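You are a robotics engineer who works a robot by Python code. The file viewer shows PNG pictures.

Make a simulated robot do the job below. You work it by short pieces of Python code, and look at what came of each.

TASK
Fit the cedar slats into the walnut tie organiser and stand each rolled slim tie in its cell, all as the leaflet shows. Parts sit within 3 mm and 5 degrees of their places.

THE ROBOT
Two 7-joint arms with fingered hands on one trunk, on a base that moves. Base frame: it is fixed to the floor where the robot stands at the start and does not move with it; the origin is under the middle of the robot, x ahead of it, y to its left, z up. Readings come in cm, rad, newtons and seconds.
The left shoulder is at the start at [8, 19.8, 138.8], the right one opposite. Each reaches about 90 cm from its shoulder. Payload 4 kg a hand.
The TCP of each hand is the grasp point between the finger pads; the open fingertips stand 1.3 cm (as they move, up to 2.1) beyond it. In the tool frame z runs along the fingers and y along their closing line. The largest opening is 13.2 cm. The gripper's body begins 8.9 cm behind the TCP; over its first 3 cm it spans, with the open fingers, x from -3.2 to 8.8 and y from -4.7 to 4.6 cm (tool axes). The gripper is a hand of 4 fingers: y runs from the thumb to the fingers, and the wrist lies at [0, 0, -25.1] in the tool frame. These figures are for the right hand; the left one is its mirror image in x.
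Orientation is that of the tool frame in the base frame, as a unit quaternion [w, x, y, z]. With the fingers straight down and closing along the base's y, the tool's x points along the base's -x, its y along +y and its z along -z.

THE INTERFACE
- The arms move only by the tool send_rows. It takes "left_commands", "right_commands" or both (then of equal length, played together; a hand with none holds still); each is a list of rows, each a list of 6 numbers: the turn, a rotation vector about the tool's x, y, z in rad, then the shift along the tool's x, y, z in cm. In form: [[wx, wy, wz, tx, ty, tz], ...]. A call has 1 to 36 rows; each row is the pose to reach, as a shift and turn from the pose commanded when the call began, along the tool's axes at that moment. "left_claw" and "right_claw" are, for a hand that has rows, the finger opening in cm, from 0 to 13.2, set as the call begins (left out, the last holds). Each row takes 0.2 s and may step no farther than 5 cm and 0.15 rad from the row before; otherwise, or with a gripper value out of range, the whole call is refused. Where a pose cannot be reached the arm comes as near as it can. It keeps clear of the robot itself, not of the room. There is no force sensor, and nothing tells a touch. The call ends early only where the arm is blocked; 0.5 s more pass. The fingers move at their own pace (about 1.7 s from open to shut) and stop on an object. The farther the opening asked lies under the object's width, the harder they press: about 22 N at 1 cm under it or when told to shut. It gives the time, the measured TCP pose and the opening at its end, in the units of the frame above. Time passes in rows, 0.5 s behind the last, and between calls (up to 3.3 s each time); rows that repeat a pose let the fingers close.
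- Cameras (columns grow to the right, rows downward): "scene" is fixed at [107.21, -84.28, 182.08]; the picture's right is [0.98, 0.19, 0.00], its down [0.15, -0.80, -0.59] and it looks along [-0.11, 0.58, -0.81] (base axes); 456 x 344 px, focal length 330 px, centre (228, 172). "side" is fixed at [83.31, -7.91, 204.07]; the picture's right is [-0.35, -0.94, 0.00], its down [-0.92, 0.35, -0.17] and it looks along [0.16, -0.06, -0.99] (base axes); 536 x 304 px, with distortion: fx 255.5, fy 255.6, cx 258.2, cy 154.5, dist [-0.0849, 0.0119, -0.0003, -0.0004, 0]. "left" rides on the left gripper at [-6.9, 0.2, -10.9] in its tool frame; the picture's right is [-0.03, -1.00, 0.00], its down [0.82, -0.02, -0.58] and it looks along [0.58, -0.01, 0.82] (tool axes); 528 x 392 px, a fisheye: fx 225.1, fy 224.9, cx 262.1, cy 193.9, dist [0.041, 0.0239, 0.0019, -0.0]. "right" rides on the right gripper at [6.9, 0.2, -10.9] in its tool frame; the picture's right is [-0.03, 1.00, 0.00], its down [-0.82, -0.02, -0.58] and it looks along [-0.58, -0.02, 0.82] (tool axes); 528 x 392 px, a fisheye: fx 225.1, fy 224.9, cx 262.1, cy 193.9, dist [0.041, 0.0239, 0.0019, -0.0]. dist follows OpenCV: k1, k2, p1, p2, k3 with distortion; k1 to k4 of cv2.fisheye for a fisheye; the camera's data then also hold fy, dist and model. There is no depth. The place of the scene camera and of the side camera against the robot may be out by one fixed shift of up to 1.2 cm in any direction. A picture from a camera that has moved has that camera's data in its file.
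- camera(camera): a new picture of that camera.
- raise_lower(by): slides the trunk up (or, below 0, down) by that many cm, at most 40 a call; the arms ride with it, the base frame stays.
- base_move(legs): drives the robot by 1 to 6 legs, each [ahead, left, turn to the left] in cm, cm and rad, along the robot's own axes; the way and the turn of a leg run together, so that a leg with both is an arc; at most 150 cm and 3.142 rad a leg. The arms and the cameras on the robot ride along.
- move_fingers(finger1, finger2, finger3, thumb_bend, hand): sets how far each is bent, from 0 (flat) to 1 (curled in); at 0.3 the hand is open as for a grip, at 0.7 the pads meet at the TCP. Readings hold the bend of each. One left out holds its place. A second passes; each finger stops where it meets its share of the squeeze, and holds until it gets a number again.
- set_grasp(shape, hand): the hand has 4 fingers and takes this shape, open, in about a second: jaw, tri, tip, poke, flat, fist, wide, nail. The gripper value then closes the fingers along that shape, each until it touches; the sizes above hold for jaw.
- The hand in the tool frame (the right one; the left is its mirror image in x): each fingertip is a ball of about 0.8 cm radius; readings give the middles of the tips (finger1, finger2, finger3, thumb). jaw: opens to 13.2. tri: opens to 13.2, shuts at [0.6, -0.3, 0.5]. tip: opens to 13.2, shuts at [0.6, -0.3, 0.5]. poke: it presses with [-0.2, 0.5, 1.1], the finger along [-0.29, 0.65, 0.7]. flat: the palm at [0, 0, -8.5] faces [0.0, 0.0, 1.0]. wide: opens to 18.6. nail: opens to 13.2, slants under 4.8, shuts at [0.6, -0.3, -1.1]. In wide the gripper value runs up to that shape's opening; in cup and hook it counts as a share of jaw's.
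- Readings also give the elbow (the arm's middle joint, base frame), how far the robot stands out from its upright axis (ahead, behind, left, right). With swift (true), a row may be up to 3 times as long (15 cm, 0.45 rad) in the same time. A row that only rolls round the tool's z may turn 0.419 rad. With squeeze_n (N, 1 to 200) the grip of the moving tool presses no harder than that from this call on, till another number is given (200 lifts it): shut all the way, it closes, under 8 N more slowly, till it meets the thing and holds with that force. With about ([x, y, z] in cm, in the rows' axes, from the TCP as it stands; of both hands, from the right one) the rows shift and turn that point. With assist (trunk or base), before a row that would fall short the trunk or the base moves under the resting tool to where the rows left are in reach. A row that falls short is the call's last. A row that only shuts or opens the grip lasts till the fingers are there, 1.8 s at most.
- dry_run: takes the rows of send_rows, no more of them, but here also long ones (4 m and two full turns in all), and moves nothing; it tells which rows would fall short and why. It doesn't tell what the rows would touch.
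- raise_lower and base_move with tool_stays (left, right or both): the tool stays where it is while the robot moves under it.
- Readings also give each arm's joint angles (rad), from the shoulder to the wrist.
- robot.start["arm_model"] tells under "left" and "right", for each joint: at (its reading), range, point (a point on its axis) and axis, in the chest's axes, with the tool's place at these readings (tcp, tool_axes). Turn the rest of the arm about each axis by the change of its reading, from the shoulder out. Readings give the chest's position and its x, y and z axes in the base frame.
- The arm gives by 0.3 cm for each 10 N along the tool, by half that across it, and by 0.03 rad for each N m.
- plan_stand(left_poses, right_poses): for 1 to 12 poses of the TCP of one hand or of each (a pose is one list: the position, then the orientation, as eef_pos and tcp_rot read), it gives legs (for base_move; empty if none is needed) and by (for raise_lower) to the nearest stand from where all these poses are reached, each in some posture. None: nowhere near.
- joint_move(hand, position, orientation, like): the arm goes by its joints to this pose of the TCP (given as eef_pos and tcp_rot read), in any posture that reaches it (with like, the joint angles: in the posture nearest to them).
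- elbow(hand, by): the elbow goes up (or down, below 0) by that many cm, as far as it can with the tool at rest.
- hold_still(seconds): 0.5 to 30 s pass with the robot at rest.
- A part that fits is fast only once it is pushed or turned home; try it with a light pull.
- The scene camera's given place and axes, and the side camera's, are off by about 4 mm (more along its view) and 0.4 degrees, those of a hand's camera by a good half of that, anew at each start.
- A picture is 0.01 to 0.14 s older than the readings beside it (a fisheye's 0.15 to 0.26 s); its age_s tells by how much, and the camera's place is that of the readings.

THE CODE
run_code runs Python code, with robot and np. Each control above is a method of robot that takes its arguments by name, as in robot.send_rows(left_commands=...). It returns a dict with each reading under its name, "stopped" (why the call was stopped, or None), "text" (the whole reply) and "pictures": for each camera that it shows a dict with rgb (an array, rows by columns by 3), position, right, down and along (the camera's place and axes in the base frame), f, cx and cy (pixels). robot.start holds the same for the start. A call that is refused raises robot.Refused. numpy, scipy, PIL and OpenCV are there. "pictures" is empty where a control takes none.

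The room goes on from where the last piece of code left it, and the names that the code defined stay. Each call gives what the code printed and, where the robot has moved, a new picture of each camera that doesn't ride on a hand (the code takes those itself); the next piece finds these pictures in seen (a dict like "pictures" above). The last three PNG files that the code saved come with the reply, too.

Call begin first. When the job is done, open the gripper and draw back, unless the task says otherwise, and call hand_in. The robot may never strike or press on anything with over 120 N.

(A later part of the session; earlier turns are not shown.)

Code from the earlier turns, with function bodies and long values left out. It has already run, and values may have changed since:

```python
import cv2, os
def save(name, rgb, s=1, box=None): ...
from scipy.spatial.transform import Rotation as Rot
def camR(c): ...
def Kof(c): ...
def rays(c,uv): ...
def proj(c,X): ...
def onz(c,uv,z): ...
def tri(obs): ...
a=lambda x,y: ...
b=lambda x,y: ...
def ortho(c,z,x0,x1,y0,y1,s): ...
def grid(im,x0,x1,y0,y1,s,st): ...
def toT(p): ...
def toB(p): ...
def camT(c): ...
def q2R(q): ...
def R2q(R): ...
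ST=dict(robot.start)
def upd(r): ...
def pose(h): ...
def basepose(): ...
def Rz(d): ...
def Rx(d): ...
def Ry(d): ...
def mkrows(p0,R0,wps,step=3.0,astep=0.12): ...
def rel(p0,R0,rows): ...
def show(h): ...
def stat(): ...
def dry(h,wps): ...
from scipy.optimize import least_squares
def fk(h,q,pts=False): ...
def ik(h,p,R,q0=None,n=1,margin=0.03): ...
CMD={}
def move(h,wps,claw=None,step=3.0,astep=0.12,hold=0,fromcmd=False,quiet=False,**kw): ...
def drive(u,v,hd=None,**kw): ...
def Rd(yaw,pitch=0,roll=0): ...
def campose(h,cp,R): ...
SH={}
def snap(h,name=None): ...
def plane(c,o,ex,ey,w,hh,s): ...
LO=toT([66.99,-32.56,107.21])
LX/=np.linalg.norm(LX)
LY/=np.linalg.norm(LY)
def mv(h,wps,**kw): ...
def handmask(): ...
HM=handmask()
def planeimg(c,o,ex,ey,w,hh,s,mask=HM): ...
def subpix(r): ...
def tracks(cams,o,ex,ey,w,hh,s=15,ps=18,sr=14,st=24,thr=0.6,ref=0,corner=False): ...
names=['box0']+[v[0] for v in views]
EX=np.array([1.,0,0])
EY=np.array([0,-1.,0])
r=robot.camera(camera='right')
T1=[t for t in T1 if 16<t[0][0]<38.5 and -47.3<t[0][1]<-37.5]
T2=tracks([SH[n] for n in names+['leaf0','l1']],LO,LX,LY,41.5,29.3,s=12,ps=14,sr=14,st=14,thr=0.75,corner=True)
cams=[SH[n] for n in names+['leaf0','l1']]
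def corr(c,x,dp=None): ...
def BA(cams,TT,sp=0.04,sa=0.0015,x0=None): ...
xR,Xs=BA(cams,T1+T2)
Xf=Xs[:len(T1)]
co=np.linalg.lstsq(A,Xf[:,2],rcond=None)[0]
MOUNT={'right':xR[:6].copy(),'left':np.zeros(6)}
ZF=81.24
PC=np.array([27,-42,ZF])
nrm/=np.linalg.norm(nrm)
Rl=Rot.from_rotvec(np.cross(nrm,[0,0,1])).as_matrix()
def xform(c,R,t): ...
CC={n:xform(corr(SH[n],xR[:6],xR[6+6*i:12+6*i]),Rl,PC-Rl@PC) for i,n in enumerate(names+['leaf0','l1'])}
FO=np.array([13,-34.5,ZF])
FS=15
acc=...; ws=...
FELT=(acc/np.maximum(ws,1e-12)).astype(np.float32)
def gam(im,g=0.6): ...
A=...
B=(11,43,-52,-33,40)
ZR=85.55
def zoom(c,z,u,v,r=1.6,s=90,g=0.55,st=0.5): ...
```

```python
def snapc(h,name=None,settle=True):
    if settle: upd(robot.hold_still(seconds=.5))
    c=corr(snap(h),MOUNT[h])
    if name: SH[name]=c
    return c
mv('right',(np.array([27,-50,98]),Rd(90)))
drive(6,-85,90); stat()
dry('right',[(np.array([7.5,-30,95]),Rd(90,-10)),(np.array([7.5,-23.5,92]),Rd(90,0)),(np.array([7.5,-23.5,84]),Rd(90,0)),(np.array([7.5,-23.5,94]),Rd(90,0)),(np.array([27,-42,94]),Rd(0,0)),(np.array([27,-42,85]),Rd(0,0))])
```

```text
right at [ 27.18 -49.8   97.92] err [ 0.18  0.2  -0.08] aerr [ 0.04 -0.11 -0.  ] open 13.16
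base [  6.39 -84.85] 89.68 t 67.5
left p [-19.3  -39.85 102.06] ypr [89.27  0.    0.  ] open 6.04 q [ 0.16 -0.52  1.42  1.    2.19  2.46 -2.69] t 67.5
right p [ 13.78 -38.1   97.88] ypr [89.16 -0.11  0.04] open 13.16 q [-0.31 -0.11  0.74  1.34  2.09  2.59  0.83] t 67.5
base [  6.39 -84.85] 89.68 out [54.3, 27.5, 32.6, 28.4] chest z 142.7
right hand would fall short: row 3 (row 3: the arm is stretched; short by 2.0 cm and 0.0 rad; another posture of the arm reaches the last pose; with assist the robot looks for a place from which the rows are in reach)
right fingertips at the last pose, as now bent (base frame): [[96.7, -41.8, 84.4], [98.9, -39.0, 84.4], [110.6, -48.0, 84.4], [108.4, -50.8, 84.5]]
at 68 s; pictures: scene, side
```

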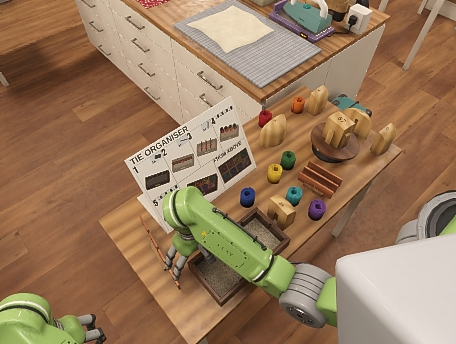

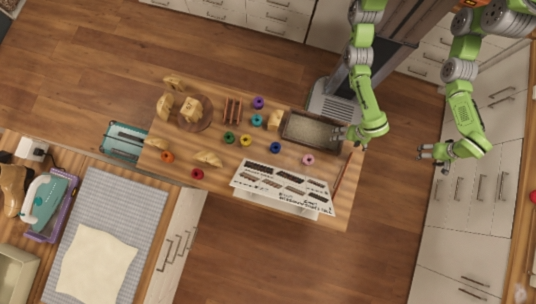

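```python
upd(robot.raise_lower(by=-6,tool_stays='both')); stat()
vs=[('s1',[7,-33,93],Rd(90,-8)),('s2',[6,-25,93],Rd(90,-12)),('s3',[10,-30,94],Rd(135,-5)),('s4',[3,-30,93],Rd(50,-5))]
for nm,p,R in vs:
    mv('right',(np.array(p,float),R)); snapc('right',nm)
ims=[SH[v[0]]['rgb'][::-1,::-1] for v in vs]
save('a.png',np.vstack([np.hstack(ims[i:i+2]) for i in(0,2)]),1.5)
```

```text
left p [-19.48 -39.79 102.15] ypr [89.27 -0.04 -0.11] open 6.04 q [ 0.16 -0.51  1.44  1.01  2.13  2.54 -2.75] t 69.6
right p [ 13.82 -37.86  97.89] ypr [89.16 -0.04 -0.11] open 13.16 q [-0.31 -0.1   0.75  1.36  1.99  2.7   0.74] t 69.6
base [  6.39 -84.85] 89.79 out [54.4, 27.5, 32.7, 28.2] chest z 141.25
right at [  6.89 -33.01  93.09] err [-0.11 -0.01  0.09] aerr [-0.05 -0.18  0.41] open 13.16
right at [  6.38 -25.01  92.99] err [ 0.38 -0.01 -0.01] aerr [-0.09  0.23 -0.1 ] open 13.16
right at [  9.91 -30.12  94.03] err [-0.09 -0.12  0.03] aerr [-0.18  0.12  0.04] open 13.16
right at [  2.95 -30.18  92.81] err [-0.05 -0.18 -0.19] aerr [-0.01 -0.16 -0.19] open 13.16
at 81 s; pictures: scene, side, a.png
```

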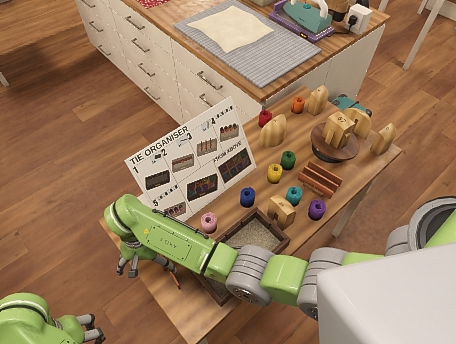

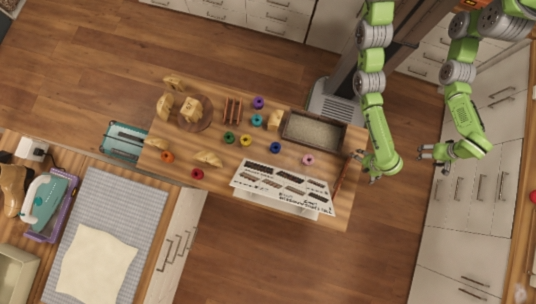

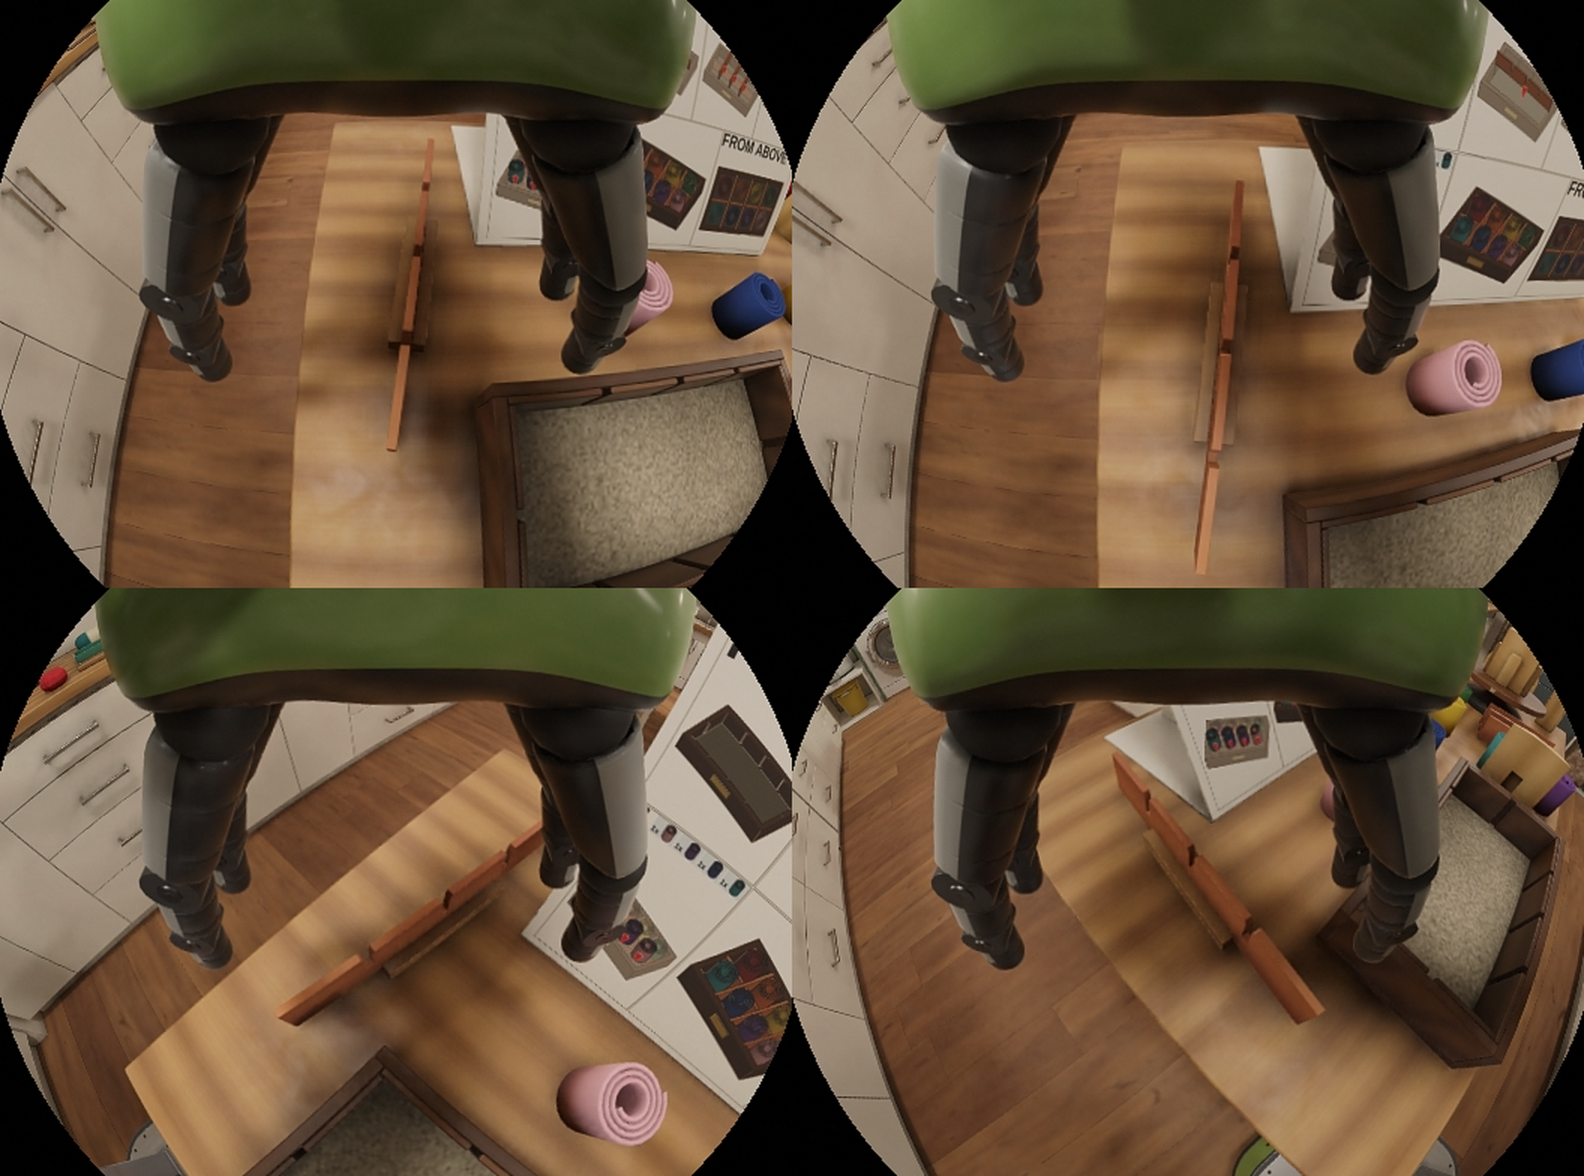

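```python
FEAT=[(u,v) for u in np.arange(15.6,39.2,1.0) for v in np.arange(-47.1,-37.2,1.0)]
def locate(c,mask=HM,verbose=True,thr=0.6,sp=0.15,sa=0.004):
    c0=c
    for it,sr in enumerate((14,5)):
        im,mk=planeimg(c,FO,EX,EY,28,16,FS,mask); ps=13; X3=[];UV=[]
        im=np.pad(im,30); mk=np.pad(mk,30)
        for u,v in FEAT:
            x=int(round((u-FO[0])*FS)); y=int(round((FO[1]-v)*FS)); t=FELT[y-ps:y+ps+1,x-ps:x+ps+1]
            if not mk[y+30-ps:y+31+ps,x+30-ps:x+31+ps].all(): continue
            q=subpix(cv2.matchTemplate(im[y+30-ps-sr:y+31+ps+sr,x+30-ps-sr:x+31+ps+sr],t,cv2.TM_CCOEFF_NORMED))
            if q and q[2]>thr:
                X=FO+x/FS*EX+y/FS*EY; X3.append(X); UV.append(proj(c,X+(q[0]-sr)/FS*EX+(q[1]-sr)/FS*EY)[0])
        if len(X3)<6:
            print('locate failed',len(X3)); return c0
        X3=np.array(X3); UV=np.array(UV)
        f=lambda x:np.r_[(proj(corr(c0,np.zeros(6),x),X3)-UV).ravel()/0.15,x[:3]/sa,x[3:]/sp]
        s=least_squares(f,np.zeros(6),loss='soft_l1'); c=corr(c0,np.zeros(6),s.x)
    e=np.linalg.norm(proj(c,X3)-UV,axis=1); c['dp']=s.x
    if verbose: print('located n',len(X3),'med px %.2f'%np.median(e),'rot',np.degrees(s.x[:3]),'shift',s.x[3:],'felt shift',(onz(c,proj(c0,X3),ZF)-X3).mean(0)[:2])
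    return c
for n in('s1','s2','s3','s4'): CC[n]=locate(SH[n])
print(tri([(SH['s1'],(527-392.5/1.5,391-449/1.5)),(SH['s2'],(527-(1201-792)/1.5,391-573/1.5)),(SH['s3'],(527-279/1.5,391-(1013-588)/1.5)),(SH['s4'],(527-(1319-792)/1.5,391-(1011-588)/1.5))]))
print(tri([(SH['s1'],(527-431/1.5,391-139/1.5)),(SH['s2'],(527-(1240-792)/1.5,391-181/1.5)),(SH['s4'],(527-(1116-792)/1.5,391-(753-588)/1.5))]))
```

```text
located n 196 med px 0.03 rot [-0.14  0.01 -0.05] shift [ 0.07 -0.01  0.14] felt shift [ 0.18 -0.11]
located n 58 med px 0.04 rot [-0.06  0.15 -0.17] shift [0.07 0.12 0.22] felt shift [ 0.11 -0.03]
located n 10 med px 0.09 rot [-0.04 -0.03  0.  ] shift [-0.02 -0.01  0.2 ] felt shift [ 0.02 -0.06]
located n 129 med px 0.04 rot [-0.07  0.04 -0.04] shift [-0.02 -0.06  0.09] felt shift [ 0.06 -0.15]
(array([  6.65, -37.76,  84.79]), [0.07924777389155542, 0.15602169199968, 0.1368002732478617, 0.10167250211837246])
(array([ 10.54, -11.23,  85.19]), [0.024810601441622414, 0.009698171162458654, 0.030405751880709427])
at 81 s; pictures: none, as the robot has not moved
```

```python
def pview(c,o,ex,ey,x0,x1,y0,y1,s,g=0.7,st=1.0):
    # x to the right along ex, y upward along ey
    ex=np.asarray(ex,float); ey=np.asarray(ey,float)
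    im=gam(plane(c,np.asarray(o)+ex*x0+ey*y1,ex,-ey,x1-x0,y1-y0,s),g).copy()
    for x in np.arange(np.ceil(x0/st)*st,x1,st):
        k=int(round((x-x0)*s)); cv2.putText(im,'%g'%round(x,2),(k-8,10),0,.33,(255,255,0),1)
        for y in np.arange(np.ceil(y0/st)*st,y1,st): cv2.circle(im,(k,int(round((y1-y)*s))),1,(0,255,255),-1)
    for y in np.arange(np.ceil(y0/st)*st,y1,st):
        cv2.putText(im,'%g'%round(y,2),(0,int(round((y1-y)*s))+3),0,.33,(255,255,0),1)
    return im
e1=np.array([6.65,-37.76,0]); e2=np.array([10.54,-11.23,0]); d=(e2-e1)/np.linalg.norm(e2-e1); mid=(e1+e2)/2; nn=np.array([-d[1],d[0],0]); EZ=np.array([0,0,1.]); print(mid,np.degrees(np.arctan2(d[1],d[0])))
save('a.png',np.vstack([pview(CC[n],mid+EZ*85.1,d,nn,-15,15,-2,2,50) for n in('s1','s2','s3','s4')]))
save('b.png',np.vstack([pview(CC[n],mid-nn*0.25,d,EZ,-15,15,79.5,86.5,50) for n in('b5','b7','b9')]))
```

```text
[  8.59 -24.49   0.  ] 81.65836355601762
at 81 s; pictures: a.png, b.png
```

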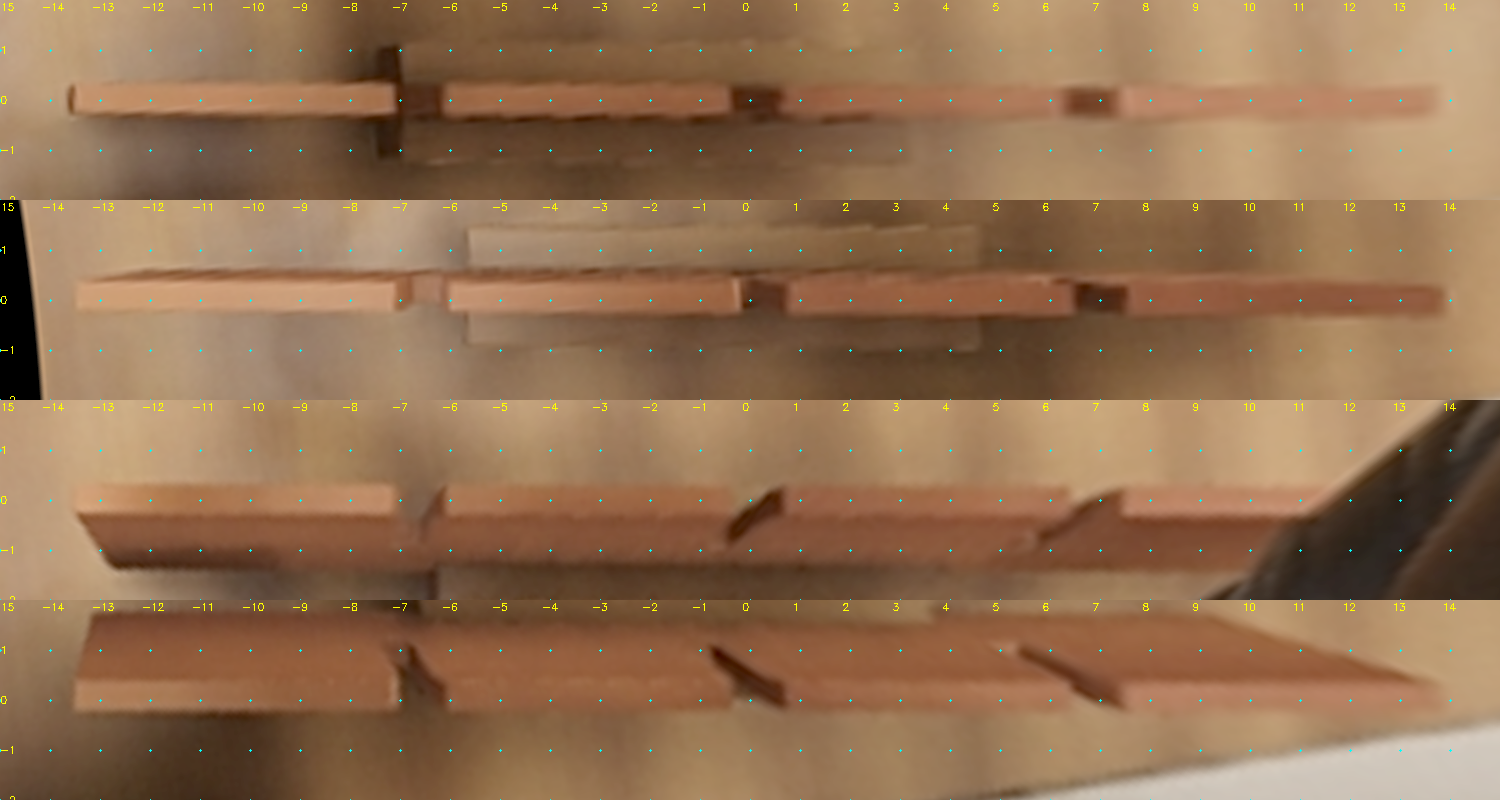

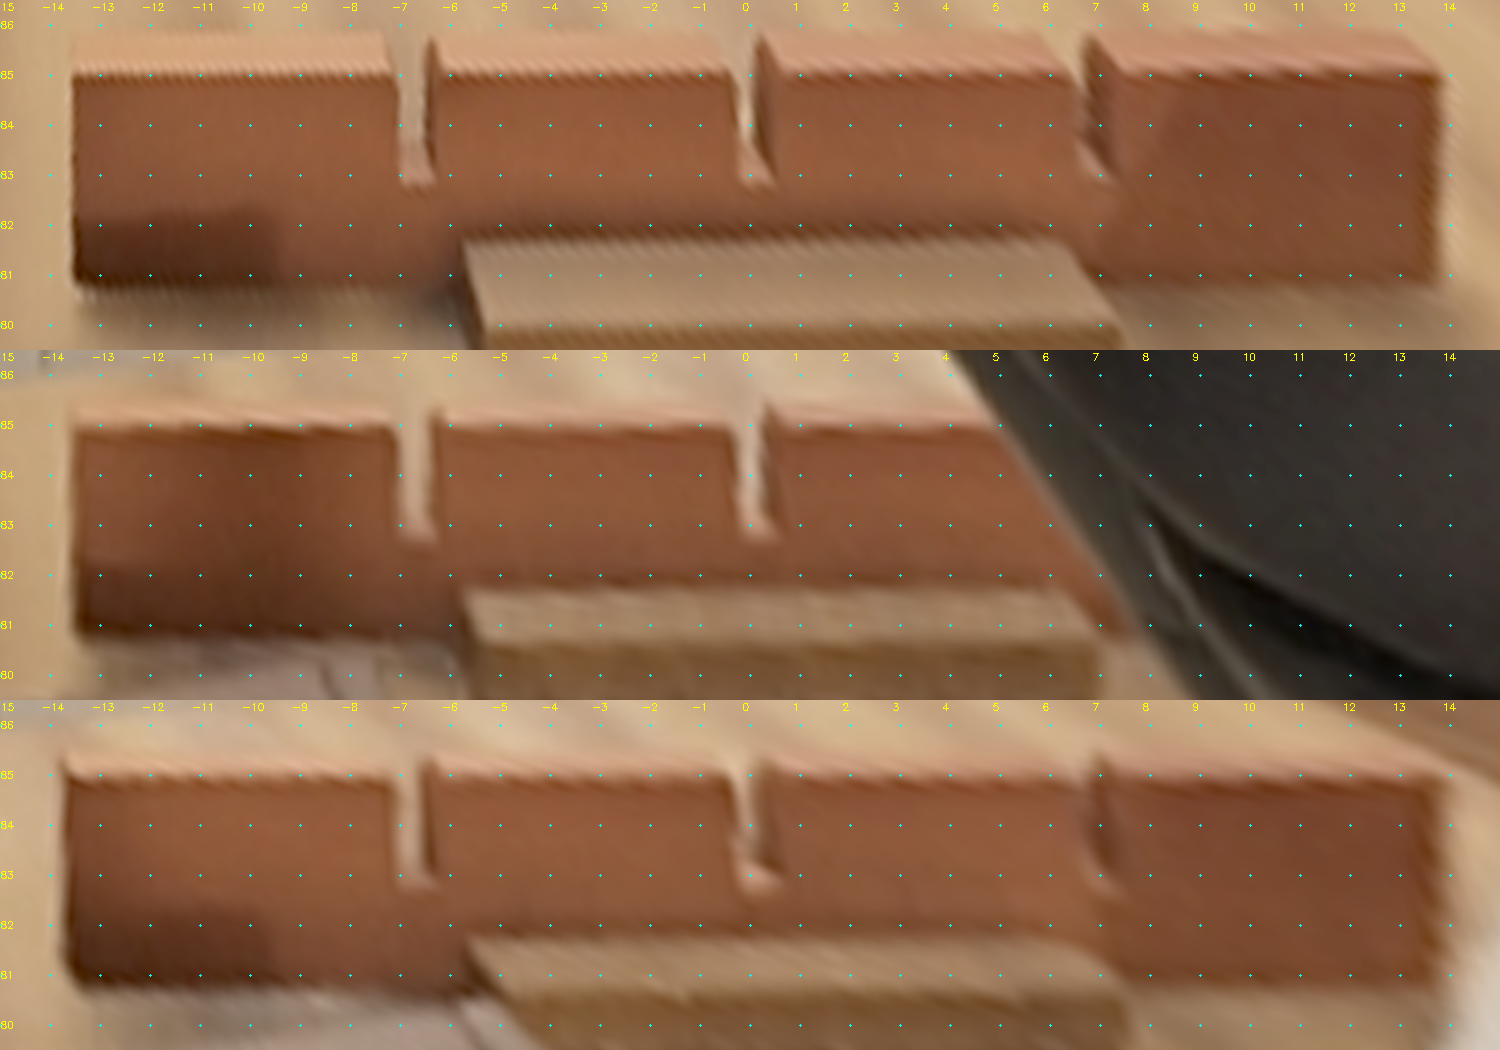

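```python
LS=mid+d*0.1+nn*0.04; LSY=81.66; print(LS)
def settle(h,p,R,n=2,tol=0.06,atol=0.15,verbose=True):
    for i in range(n):
        upd(robot.hold_still(seconds=.5)); pm,Rm=pose(h); e=np.asarray(p)-pm; ea=Rot.from_matrix(R@Rm.T).as_rotvec()
        if verbose: print('  settle err',e,np.degrees(ea))
        if np.abs(e).max()<tol and np.degrees(np.abs(ea).max())<atol: break
        nudge(h,e,ea)
def nudge(h,dp,da=(0,0,0),n=2,hold=1,**kw):
    pm,Rm=pose(h); rows=[[float(x) for x in np.r_[Rm.T@np.asarray(da,float),Rm.T@np.asarray(dp,float)]*(i+1)/n] for i in range(n)]; rows+=[rows[-1]]*hold
    CMD.pop(h,None); return upd(robot.send_rows(**{h+'_commands':rows},**kw))
mv('right',(LS+EZ*89,Rd(LSY)),claw=3.0,hold=4); settle('right',LS+EZ*89,Rd(LSY),n=3); show('right'); print(ST['right_fingertips'],ST['chest position'])
c=snapc('right','g0'); 
def mark(c,pts,s=3,box=None,rad=2,g=0.75,lines=()):
    im=cv2.resize(gam(c['rgb'],g),None,fx=s,fy=s,interpolation=cv2.INTER_CUBIC)
    for a_,b_ in lines:
        uv=(proj(c,np.linspace(a_,b_,20))+.5)*s-.5; cv2.polylines(im,[np.round(uv*8).astype(np.int32)],False,(0,255,0),1,cv2.LINE_AA,3)
    if len(pts):
      for u,v in (proj(c,pts)+.5)*s-.5: cv2.circle(im,(int(round(u)),int(round(v))),rad,(0,255,255),-1)
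    im=im[::-1,::-1]
    if box: im=im[int(box[1]*s):int(box[3]*s),int(box[0]*s):int(box[2]*s)]
    return im
p,R=c['tcp']; save('a.png',mark(c,np.vstack([p+c['tips']@R.T,p]),2.5))
```

```text
[  8.57 -24.39   0.  ]
right at [  8.6  -24.23  89.03] err [0.03 0.16 0.03] aerr [ 0.14 -0.08 -0.01] open 2.84
  settle err [-0.04 -0.17 -0.03] [-0.14  0.08  0.01]
  settle err [ 0.   -0.01 -0.1 ] [-0.14  0.08  0.01]
  settle err [0.17 0.17 0.06] [ 0.28 -0.16  0.01]
right p [  8.63 -24.32  88.97] ypr [81.65 -0.09 -0.21] open 2.9 q [-0.33  0.68  0.04  0.84  2.53  1.9   1.43] t 86.4
[[1.76, 2.3, 0.57], [-1.79, 2.27, 0.52], [-1.74, -2.27, 0.54], [1.82, -2.31, 0.59]] [124.51, -87.63, 141.2]
at 87 s; pictures: scene, side, a.png
```

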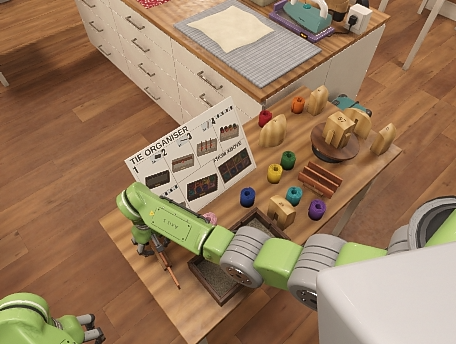

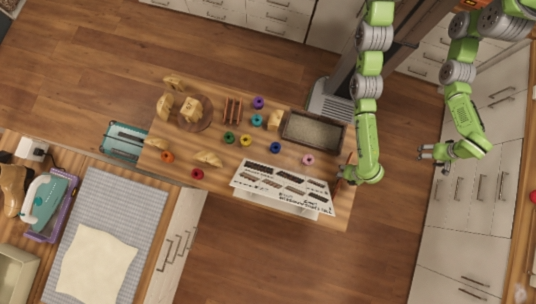

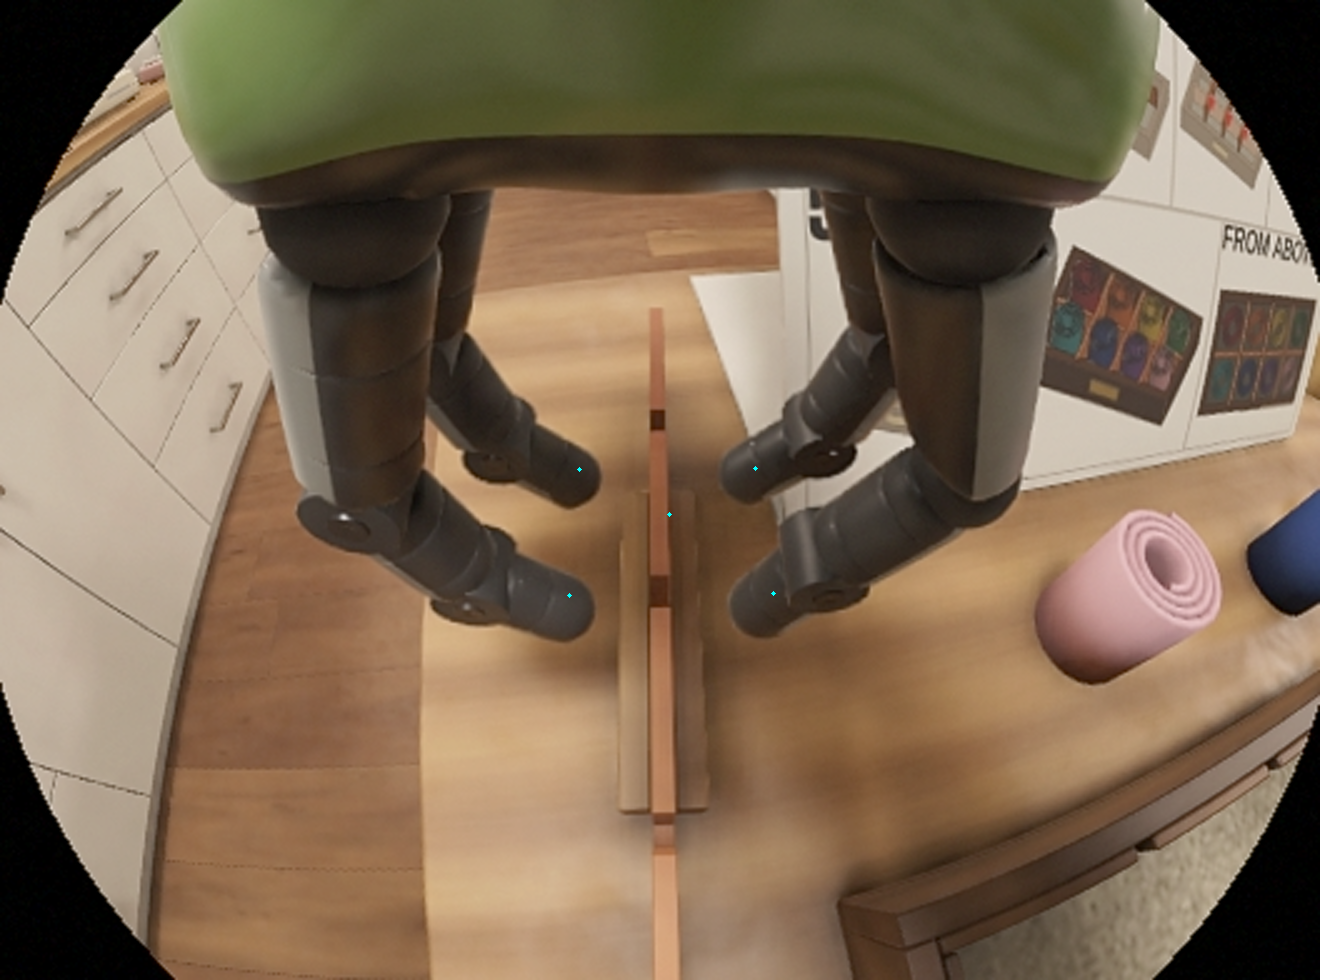

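```python
allc=[SH[n] for n in names+['leaf0','l1']]
Rm_=Rot.from_matrix([c['tcp'][1].T@camR(c) for c in allc]).mean().as_matrix(); tm_=np.mean([c['tcp'][1].T@(c['position']-c['tcp'][0]) for c in allc],0)
np.set_printoptions(precision=3); print(Rm_,tm_); np.set_printoptions(precision=2)
tm_=np.array([6.92,0.2,-10.9])
MT={'right':(tm_+Rm_@MOUNT['right'][3:],Rm_@Rot.from_rotvec(MOUNT['right'][:3]).as_matrix())}
def toolof(c):
    t,Rm=MT[c['hand']]; R=camR(c)@Rm.T; return c['position']-R@t,R
def intool(c):
    t,Rm=MT[c['hand']]; d=dict(c); d['position']=t; d['right'],d['down'],d['along']=Rm.T; return d
c=SH['g0']; print(toolof(c)[0],c['tcp'][0]); ct=intool(c)
def balls(ct,tips,r=0.8):
    L=[]
    for t in tips:
        v=t-ct['position']; v/=np.linalg.norm(v); a=np.cross(v,[0,1,0]); a/=np.linalg.norm(a); b=np.cross(v,a)
        L+=[t+r*(a*np.cos(k)+b*np.sin(k)) for k in np.arange(0,6.28,0.3)]
    return np.array(L)
tips=np.array([[1.8,2.28,.53],[-1.8,2.28,.53],[-1.8,-2.28,.53],[1.8,-2.28,.53]])
save('a.png',mark(ct,np.vstack([balls(ct,tips),[[0,0,.5]]]),7,(180,150,350,280),rad=1))
```

```text
[[-0.026 -0.815 -0.578]
 [ 1.    -0.021 -0.015]
 [-0.    -0.579  0.816]] [  6.965   0.185 -10.93 ]
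[  8.45 -24.47  88.88] [  8.63 -24.32  88.97]
at 87 s; pictures: a.png
```

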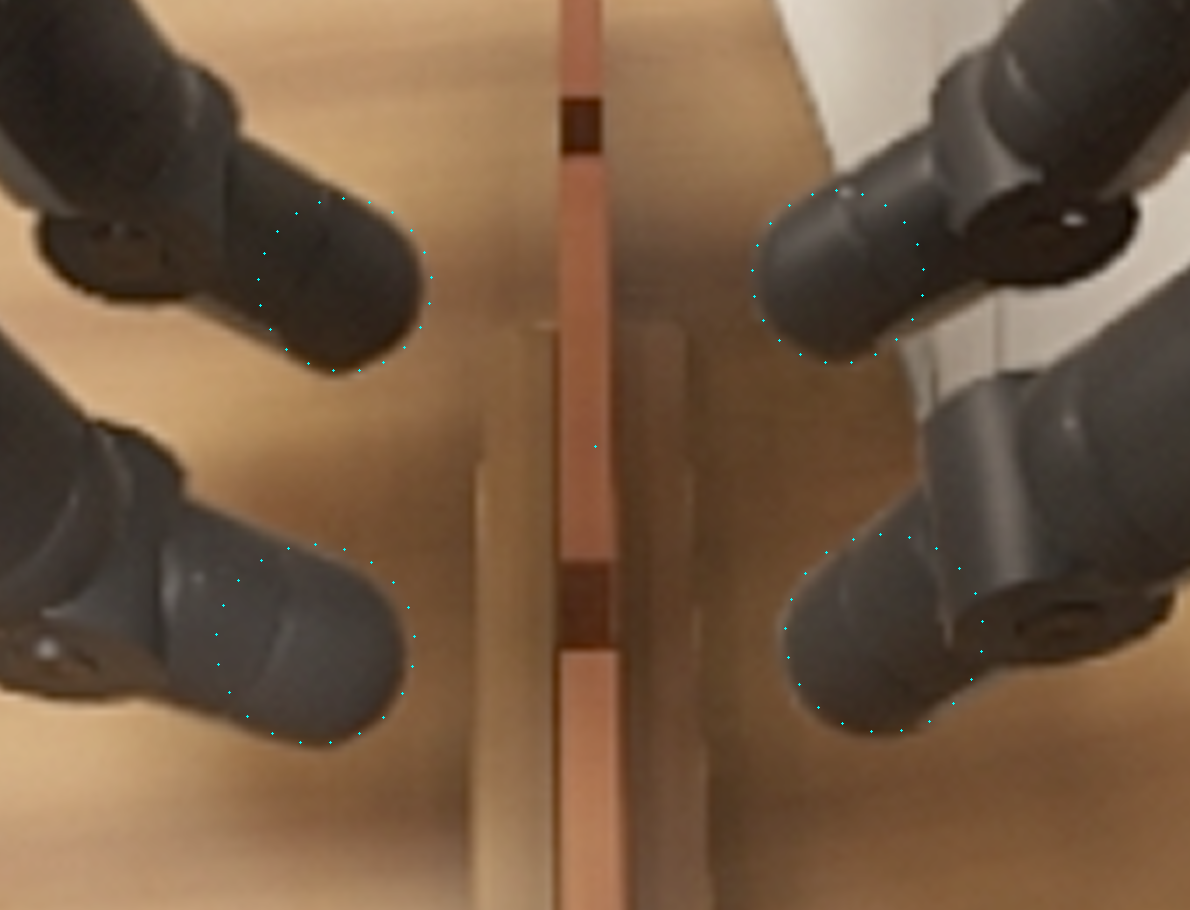

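```python
from scipy.ndimage import map_coordinates
def edgefit(obs,model,x0,sig,its=(3,2,1.5),verbose=True,minmag=5):
    # obs: list of cams; model(x,i)-> (points, tangents) for cam i
    x=np.array(x0,float)
    labs=[cv2.GaussianBlur(cv2.cvtColor(np.asarray(c['rgb']),cv2.COLOR_RGB2LAB).astype(np.float32),(0,0),0.5) for c in obs]
    for sr in its:
        M=[]
        for i,c in enumerate(obs):
            Pn,Tn=model(x,i); uv=proj(c,Pn); t=proj(c,Pn+0.05*Tn)-uv; t/=np.linalg.norm(t,axis=1)[:,None]; n=np.c_[-t[:,1],t[:,0]]
            s=np.arange(-sr-.5,sr+.51,.125); prof=0
            for o in(-.7,0,.7):
                q=uv[:,None,:]+s[None,:,None]*n[:,None,:]+o*t[:,None,:]
                prof=prof+np.stack([map_coordinates(labs[i][...,k],[q[...,1],q[...,0]],order=3,mode='nearest')*wk for k,wk in enumerate((1,2,2))],-1)/3
            g=np.linalg.norm(prof[:,8:]-prof[:,:-8],axis=2); k=g.argmax(1); off=s[4:-4][k]
            ok=(k>0)&(k<g.shape[1]-1)&(g.max(1)>minmag)&(uv[:,0]>2)&(uv[:,0]<525)&(uv[:,1]>2)&(uv[:,1]<389)
            M.append((uv+off[:,None]*n,n,ok))
        def f(x):
            return np.concatenate([(((proj(c,model(x,i)[0])-M[i][0])*M[i][1]).sum(1))[M[i][2]]/0.3 for i,c in enumerate(obs)]+[(x-x0)/sig])
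        r=least_squares(f,x,loss='cauchy',x_scale=np.asarray(sig)); x=r.x
    res=r.fun[:-len(x)]*0.3
    if verbose: print('  fit n',len(res),'med px %.2f'%np.median(np.abs(res)),'x',np.round(x,3).tolist())
    return x
def seg(a,b,n):
    a=np.asarray(a,float);b=np.asarray(b,float); return np.linspace(a,b,n),np.tile((b-a)/np.linalg.norm(b-a),(n,1))
def cat(S): return np.vstack([s[0] for s in S]),np.vstack([s[1] for s in S])
# slat frame: x along, y across, z DOWN from the top edge's middle (as the tool's axes)
SLH=4.3; LL=13.62; NP=6.77
def slat_top(spans,ends):
    S=[]
    for a_,b_ in spans:
        for y in(-.3,.3): S.append(seg([a_,y,0],[b_,y,0],max(3,int((b_-a_)*3))))
    for e in ends: S.append(seg([e,-.15,0],[e,.15,0],4))
    return cat(S)
def SP(x): return x[:3],Rot.from_rotvec(np.radians(x[3:6])).as_matrix()
def posed(G):
    def m(x,i):
        t,R=SP(x); g=G[i] if isinstance(G,list) else G
        return g[0]@R.T+t,g[1]@R.T
    return m
def wire(t,R,L,H=SLH,th=.3):
    C=lambda a,b,c:t+R@np.array([a,b,c]); E=[]
    for y in(-th,th):
        for z in(0,H): E.append((C(-L,y,z),C(L,y,z)))
        for a in(-L,L): E.append((C(a,y,0),C(a,y,H)))
    for a in(-L,L):
        for z in(0,H): E.append((C(a,-th,z),C(a,th,z)))
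    return E
GL=slat_top([(-13,-7.6),(-6,-.9),(.9,6),(7.6,9.5)],[-LL,-NP-.5,-.5,.5,NP-.5,NP+.5])
CMD['right']=(toolof(SH['g0'])[0]*.5+.5*pose('right')[0],Rd(LSY))
mv('right',(LS+EZ*83.65,Rd(LSY)),fromcmd=True,step=1.0,hold=1)
c=snapc('right','g1'); print(toolof(c)[0]); ct=intool(c)
x=edgefit([ct],posed(GL),np.array([0,0,-1.35,0,0,0]),np.array([.3,.3,.2,.01,.3,1]))
save('a.png',mark(ct,posed(GL)(x,0)[0],3,rad=1))
```

```text
right at [  8.73 -24.19  83.72] err [0.16 0.2  0.07] aerr [-0.05 -0.25 -0.01] open 2.9
[  8.64 -24.35  83.72]
  fit n 116 med px 0.15 x [-0.016, 0.132, -1.271, -0.0, -0.326, 0.282]
at 89 s; pictures: scene, side, a.png
```

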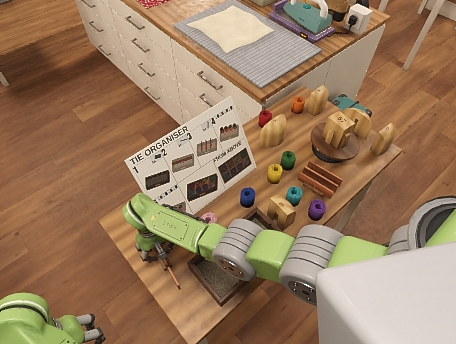

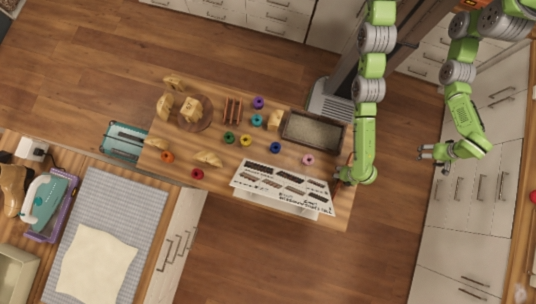

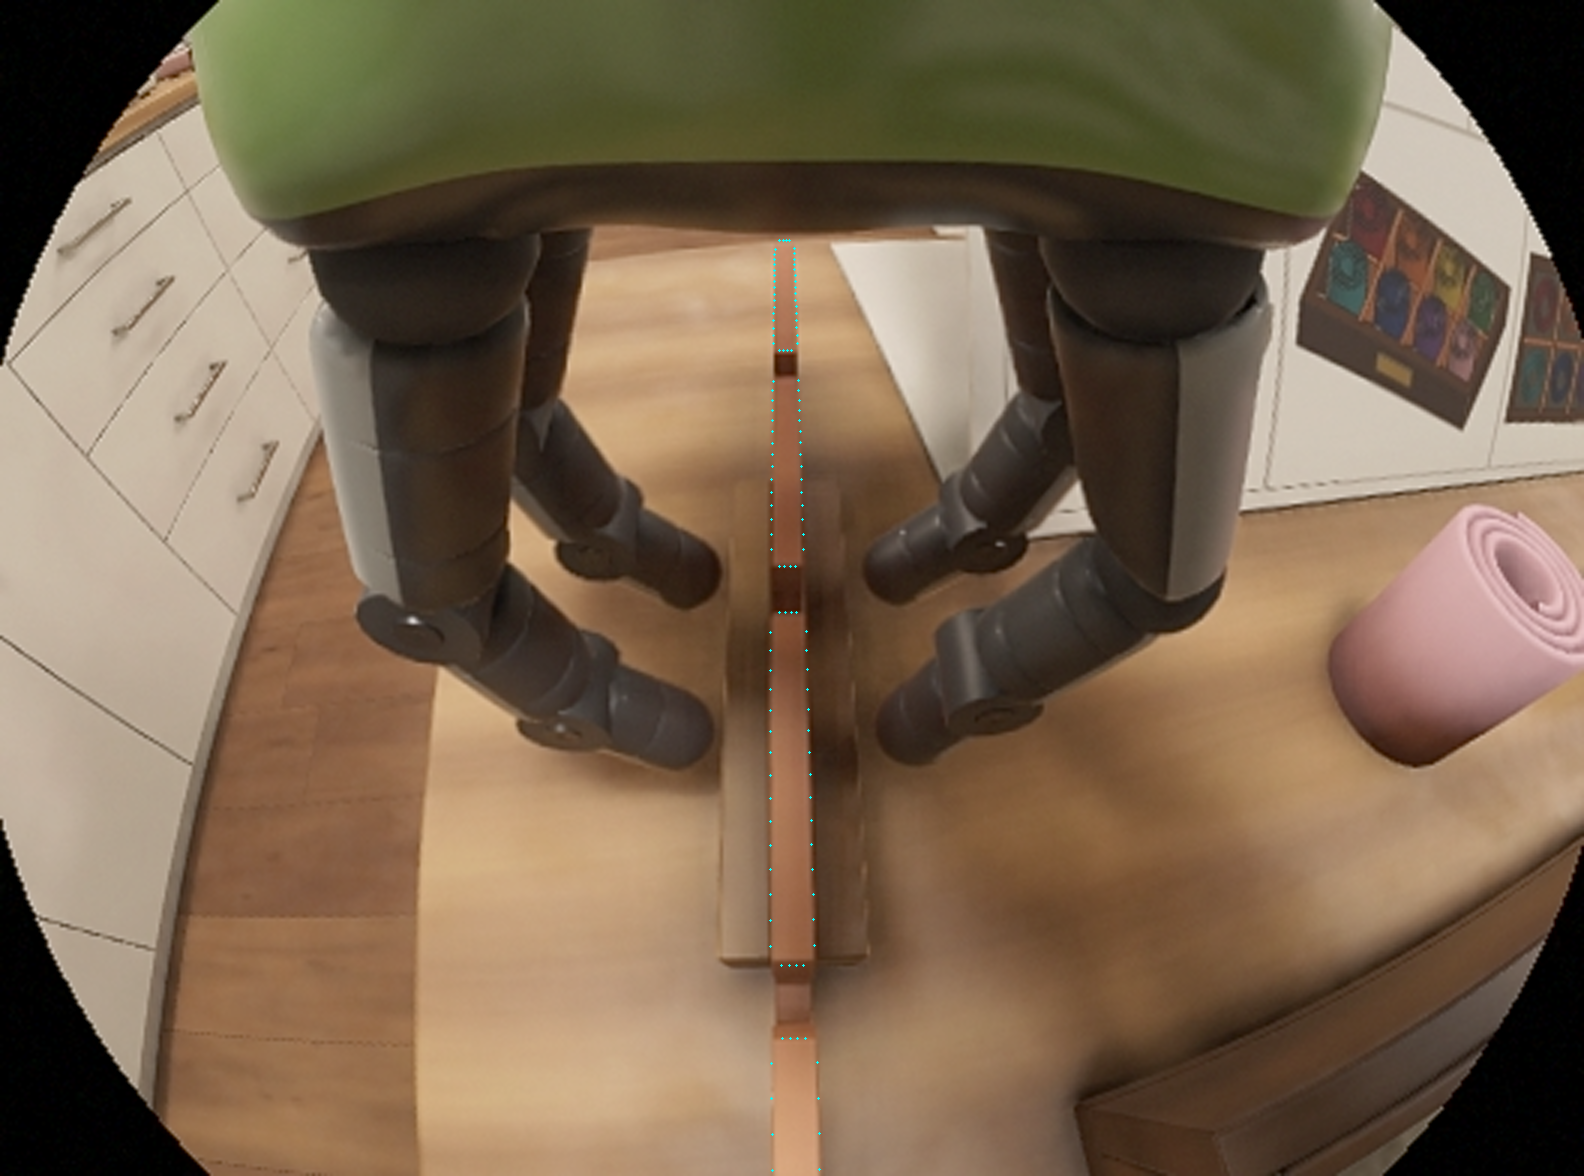

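```python
def tmove(h,t=(0,0,0),a=(0,0,0),n=2,hold=1,claw=None,**kw):
    rows=[[float(v) for v in np.r_[np.radians(a),t]*(i+1)/n] for i in range(n)]; rows+=[rows[-1]]*hold
    k={h+'_commands':rows}
    if claw is not None: k[h+'_claw']=float(claw)
    r=upd(robot.send_rows(**k,**kw))
    if h in CMD: p,R=CMD[h]; CMD[h]=(p+R@np.asarray(t,float),R@Rot.from_rotvec(np.radians(a)).as_matrix())
    return r
SG=np.array([.3,.3,.2,.01,.5,1])
tmove('right',(0,0.12,0),(0,0,0.25))
c=snapc('right'); x=edgefit([intool(c)],posed(GL),np.array([0,0,-1.3,0,0,0]),SG)
r=tmove('right',n=1,hold=6,claw=0,squeeze_n=15); print(ST['right_opening'],ST['right_fingertips'])
c=snapc('right','g2'); print(ST['right_opening'],ST['right_fingertips']); ct=intool(c); x=edgefit([ct],posed(GL),np.array([0,0,-1.3,0,0,0]),SG)
save('a.png',mark(ct,posed(GL)(x,0)[0],3,(130,50,400,392),rad=1))
```

```text
fit n 112 med px 0.13 x [-0.015, -0.018, -1.29, -0.0, -0.189, 0.301]
0.0 [[1.84, 1.03, 0.53], [-1.78, 0.94, 0.49], [-1.81, -0.6, 0.49], [1.73, -0.6, 0.6]]
0.0 [[1.84, 1.03, 0.53], [-1.78, 0.94, 0.49], [-1.81, -0.6, 0.49], [1.73, -0.6, 0.6]]
  fit n 118 med px 0.26 x [0.011, 0.247, -1.386, 0.0, -0.829, 2.157]
at 93 s; pictures: scene, side, a.png
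```

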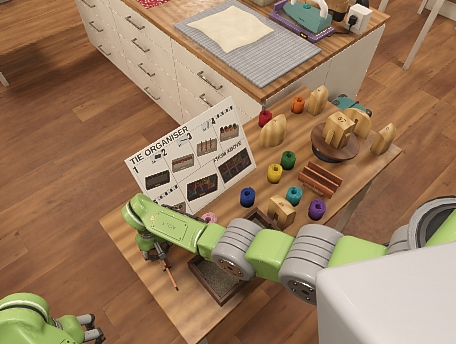

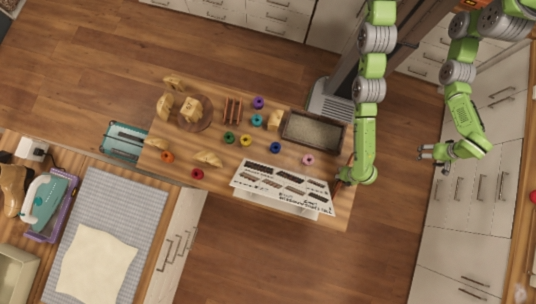

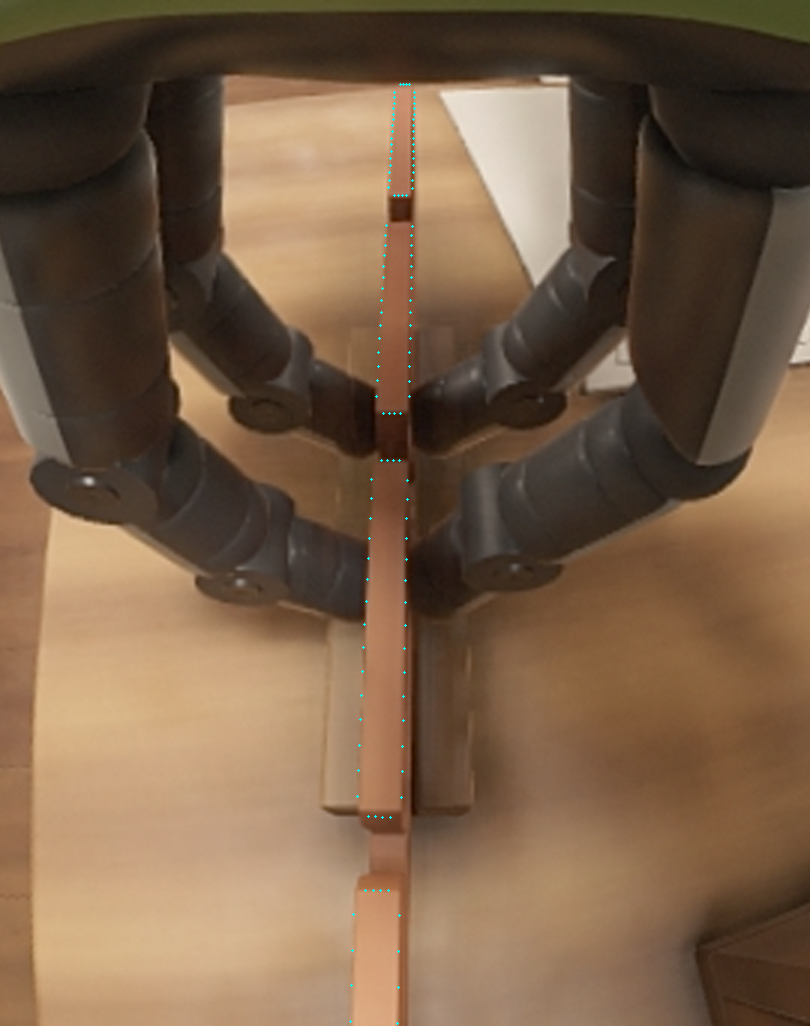

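```python
tmove('right',(0,0,-0.6),n=3)
c1=snapc('right'); print(ST['right_opening'],ST['right_fingertips'])
tmove('right',(0,0,-1.4),n=4)
c=snapc('right','g3'); print(ST['right_opening'],ST['right_fingertips']); ct=intool(c); x=edgefit([ct],posed(GL),x,SG)
save('a.png',np.hstack([mark(c1,[],3,(130,50,400,392)),mark(ct,posed(GL)(x,0)[0],3,(130,50,400,392),rad=1)]))
```

```text
0.0 [[1.84, 1.03, 0.53], [-1.78, 0.94, 0.49], [-1.81, -0.6, 0.49], [1.73, -0.6, 0.6]]
0.0 [[1.84, 1.03, 0.53], [-1.78, 0.94, 0.49], [-1.81, -0.6, 0.49], [1.73, -0.6, 0.6]]
  fit n 115 med px 0.26 x [0.011, 0.246, -1.391, 0.0, -0.746, 2.177]
at 96 s; pictures: scene, side, a.png
```

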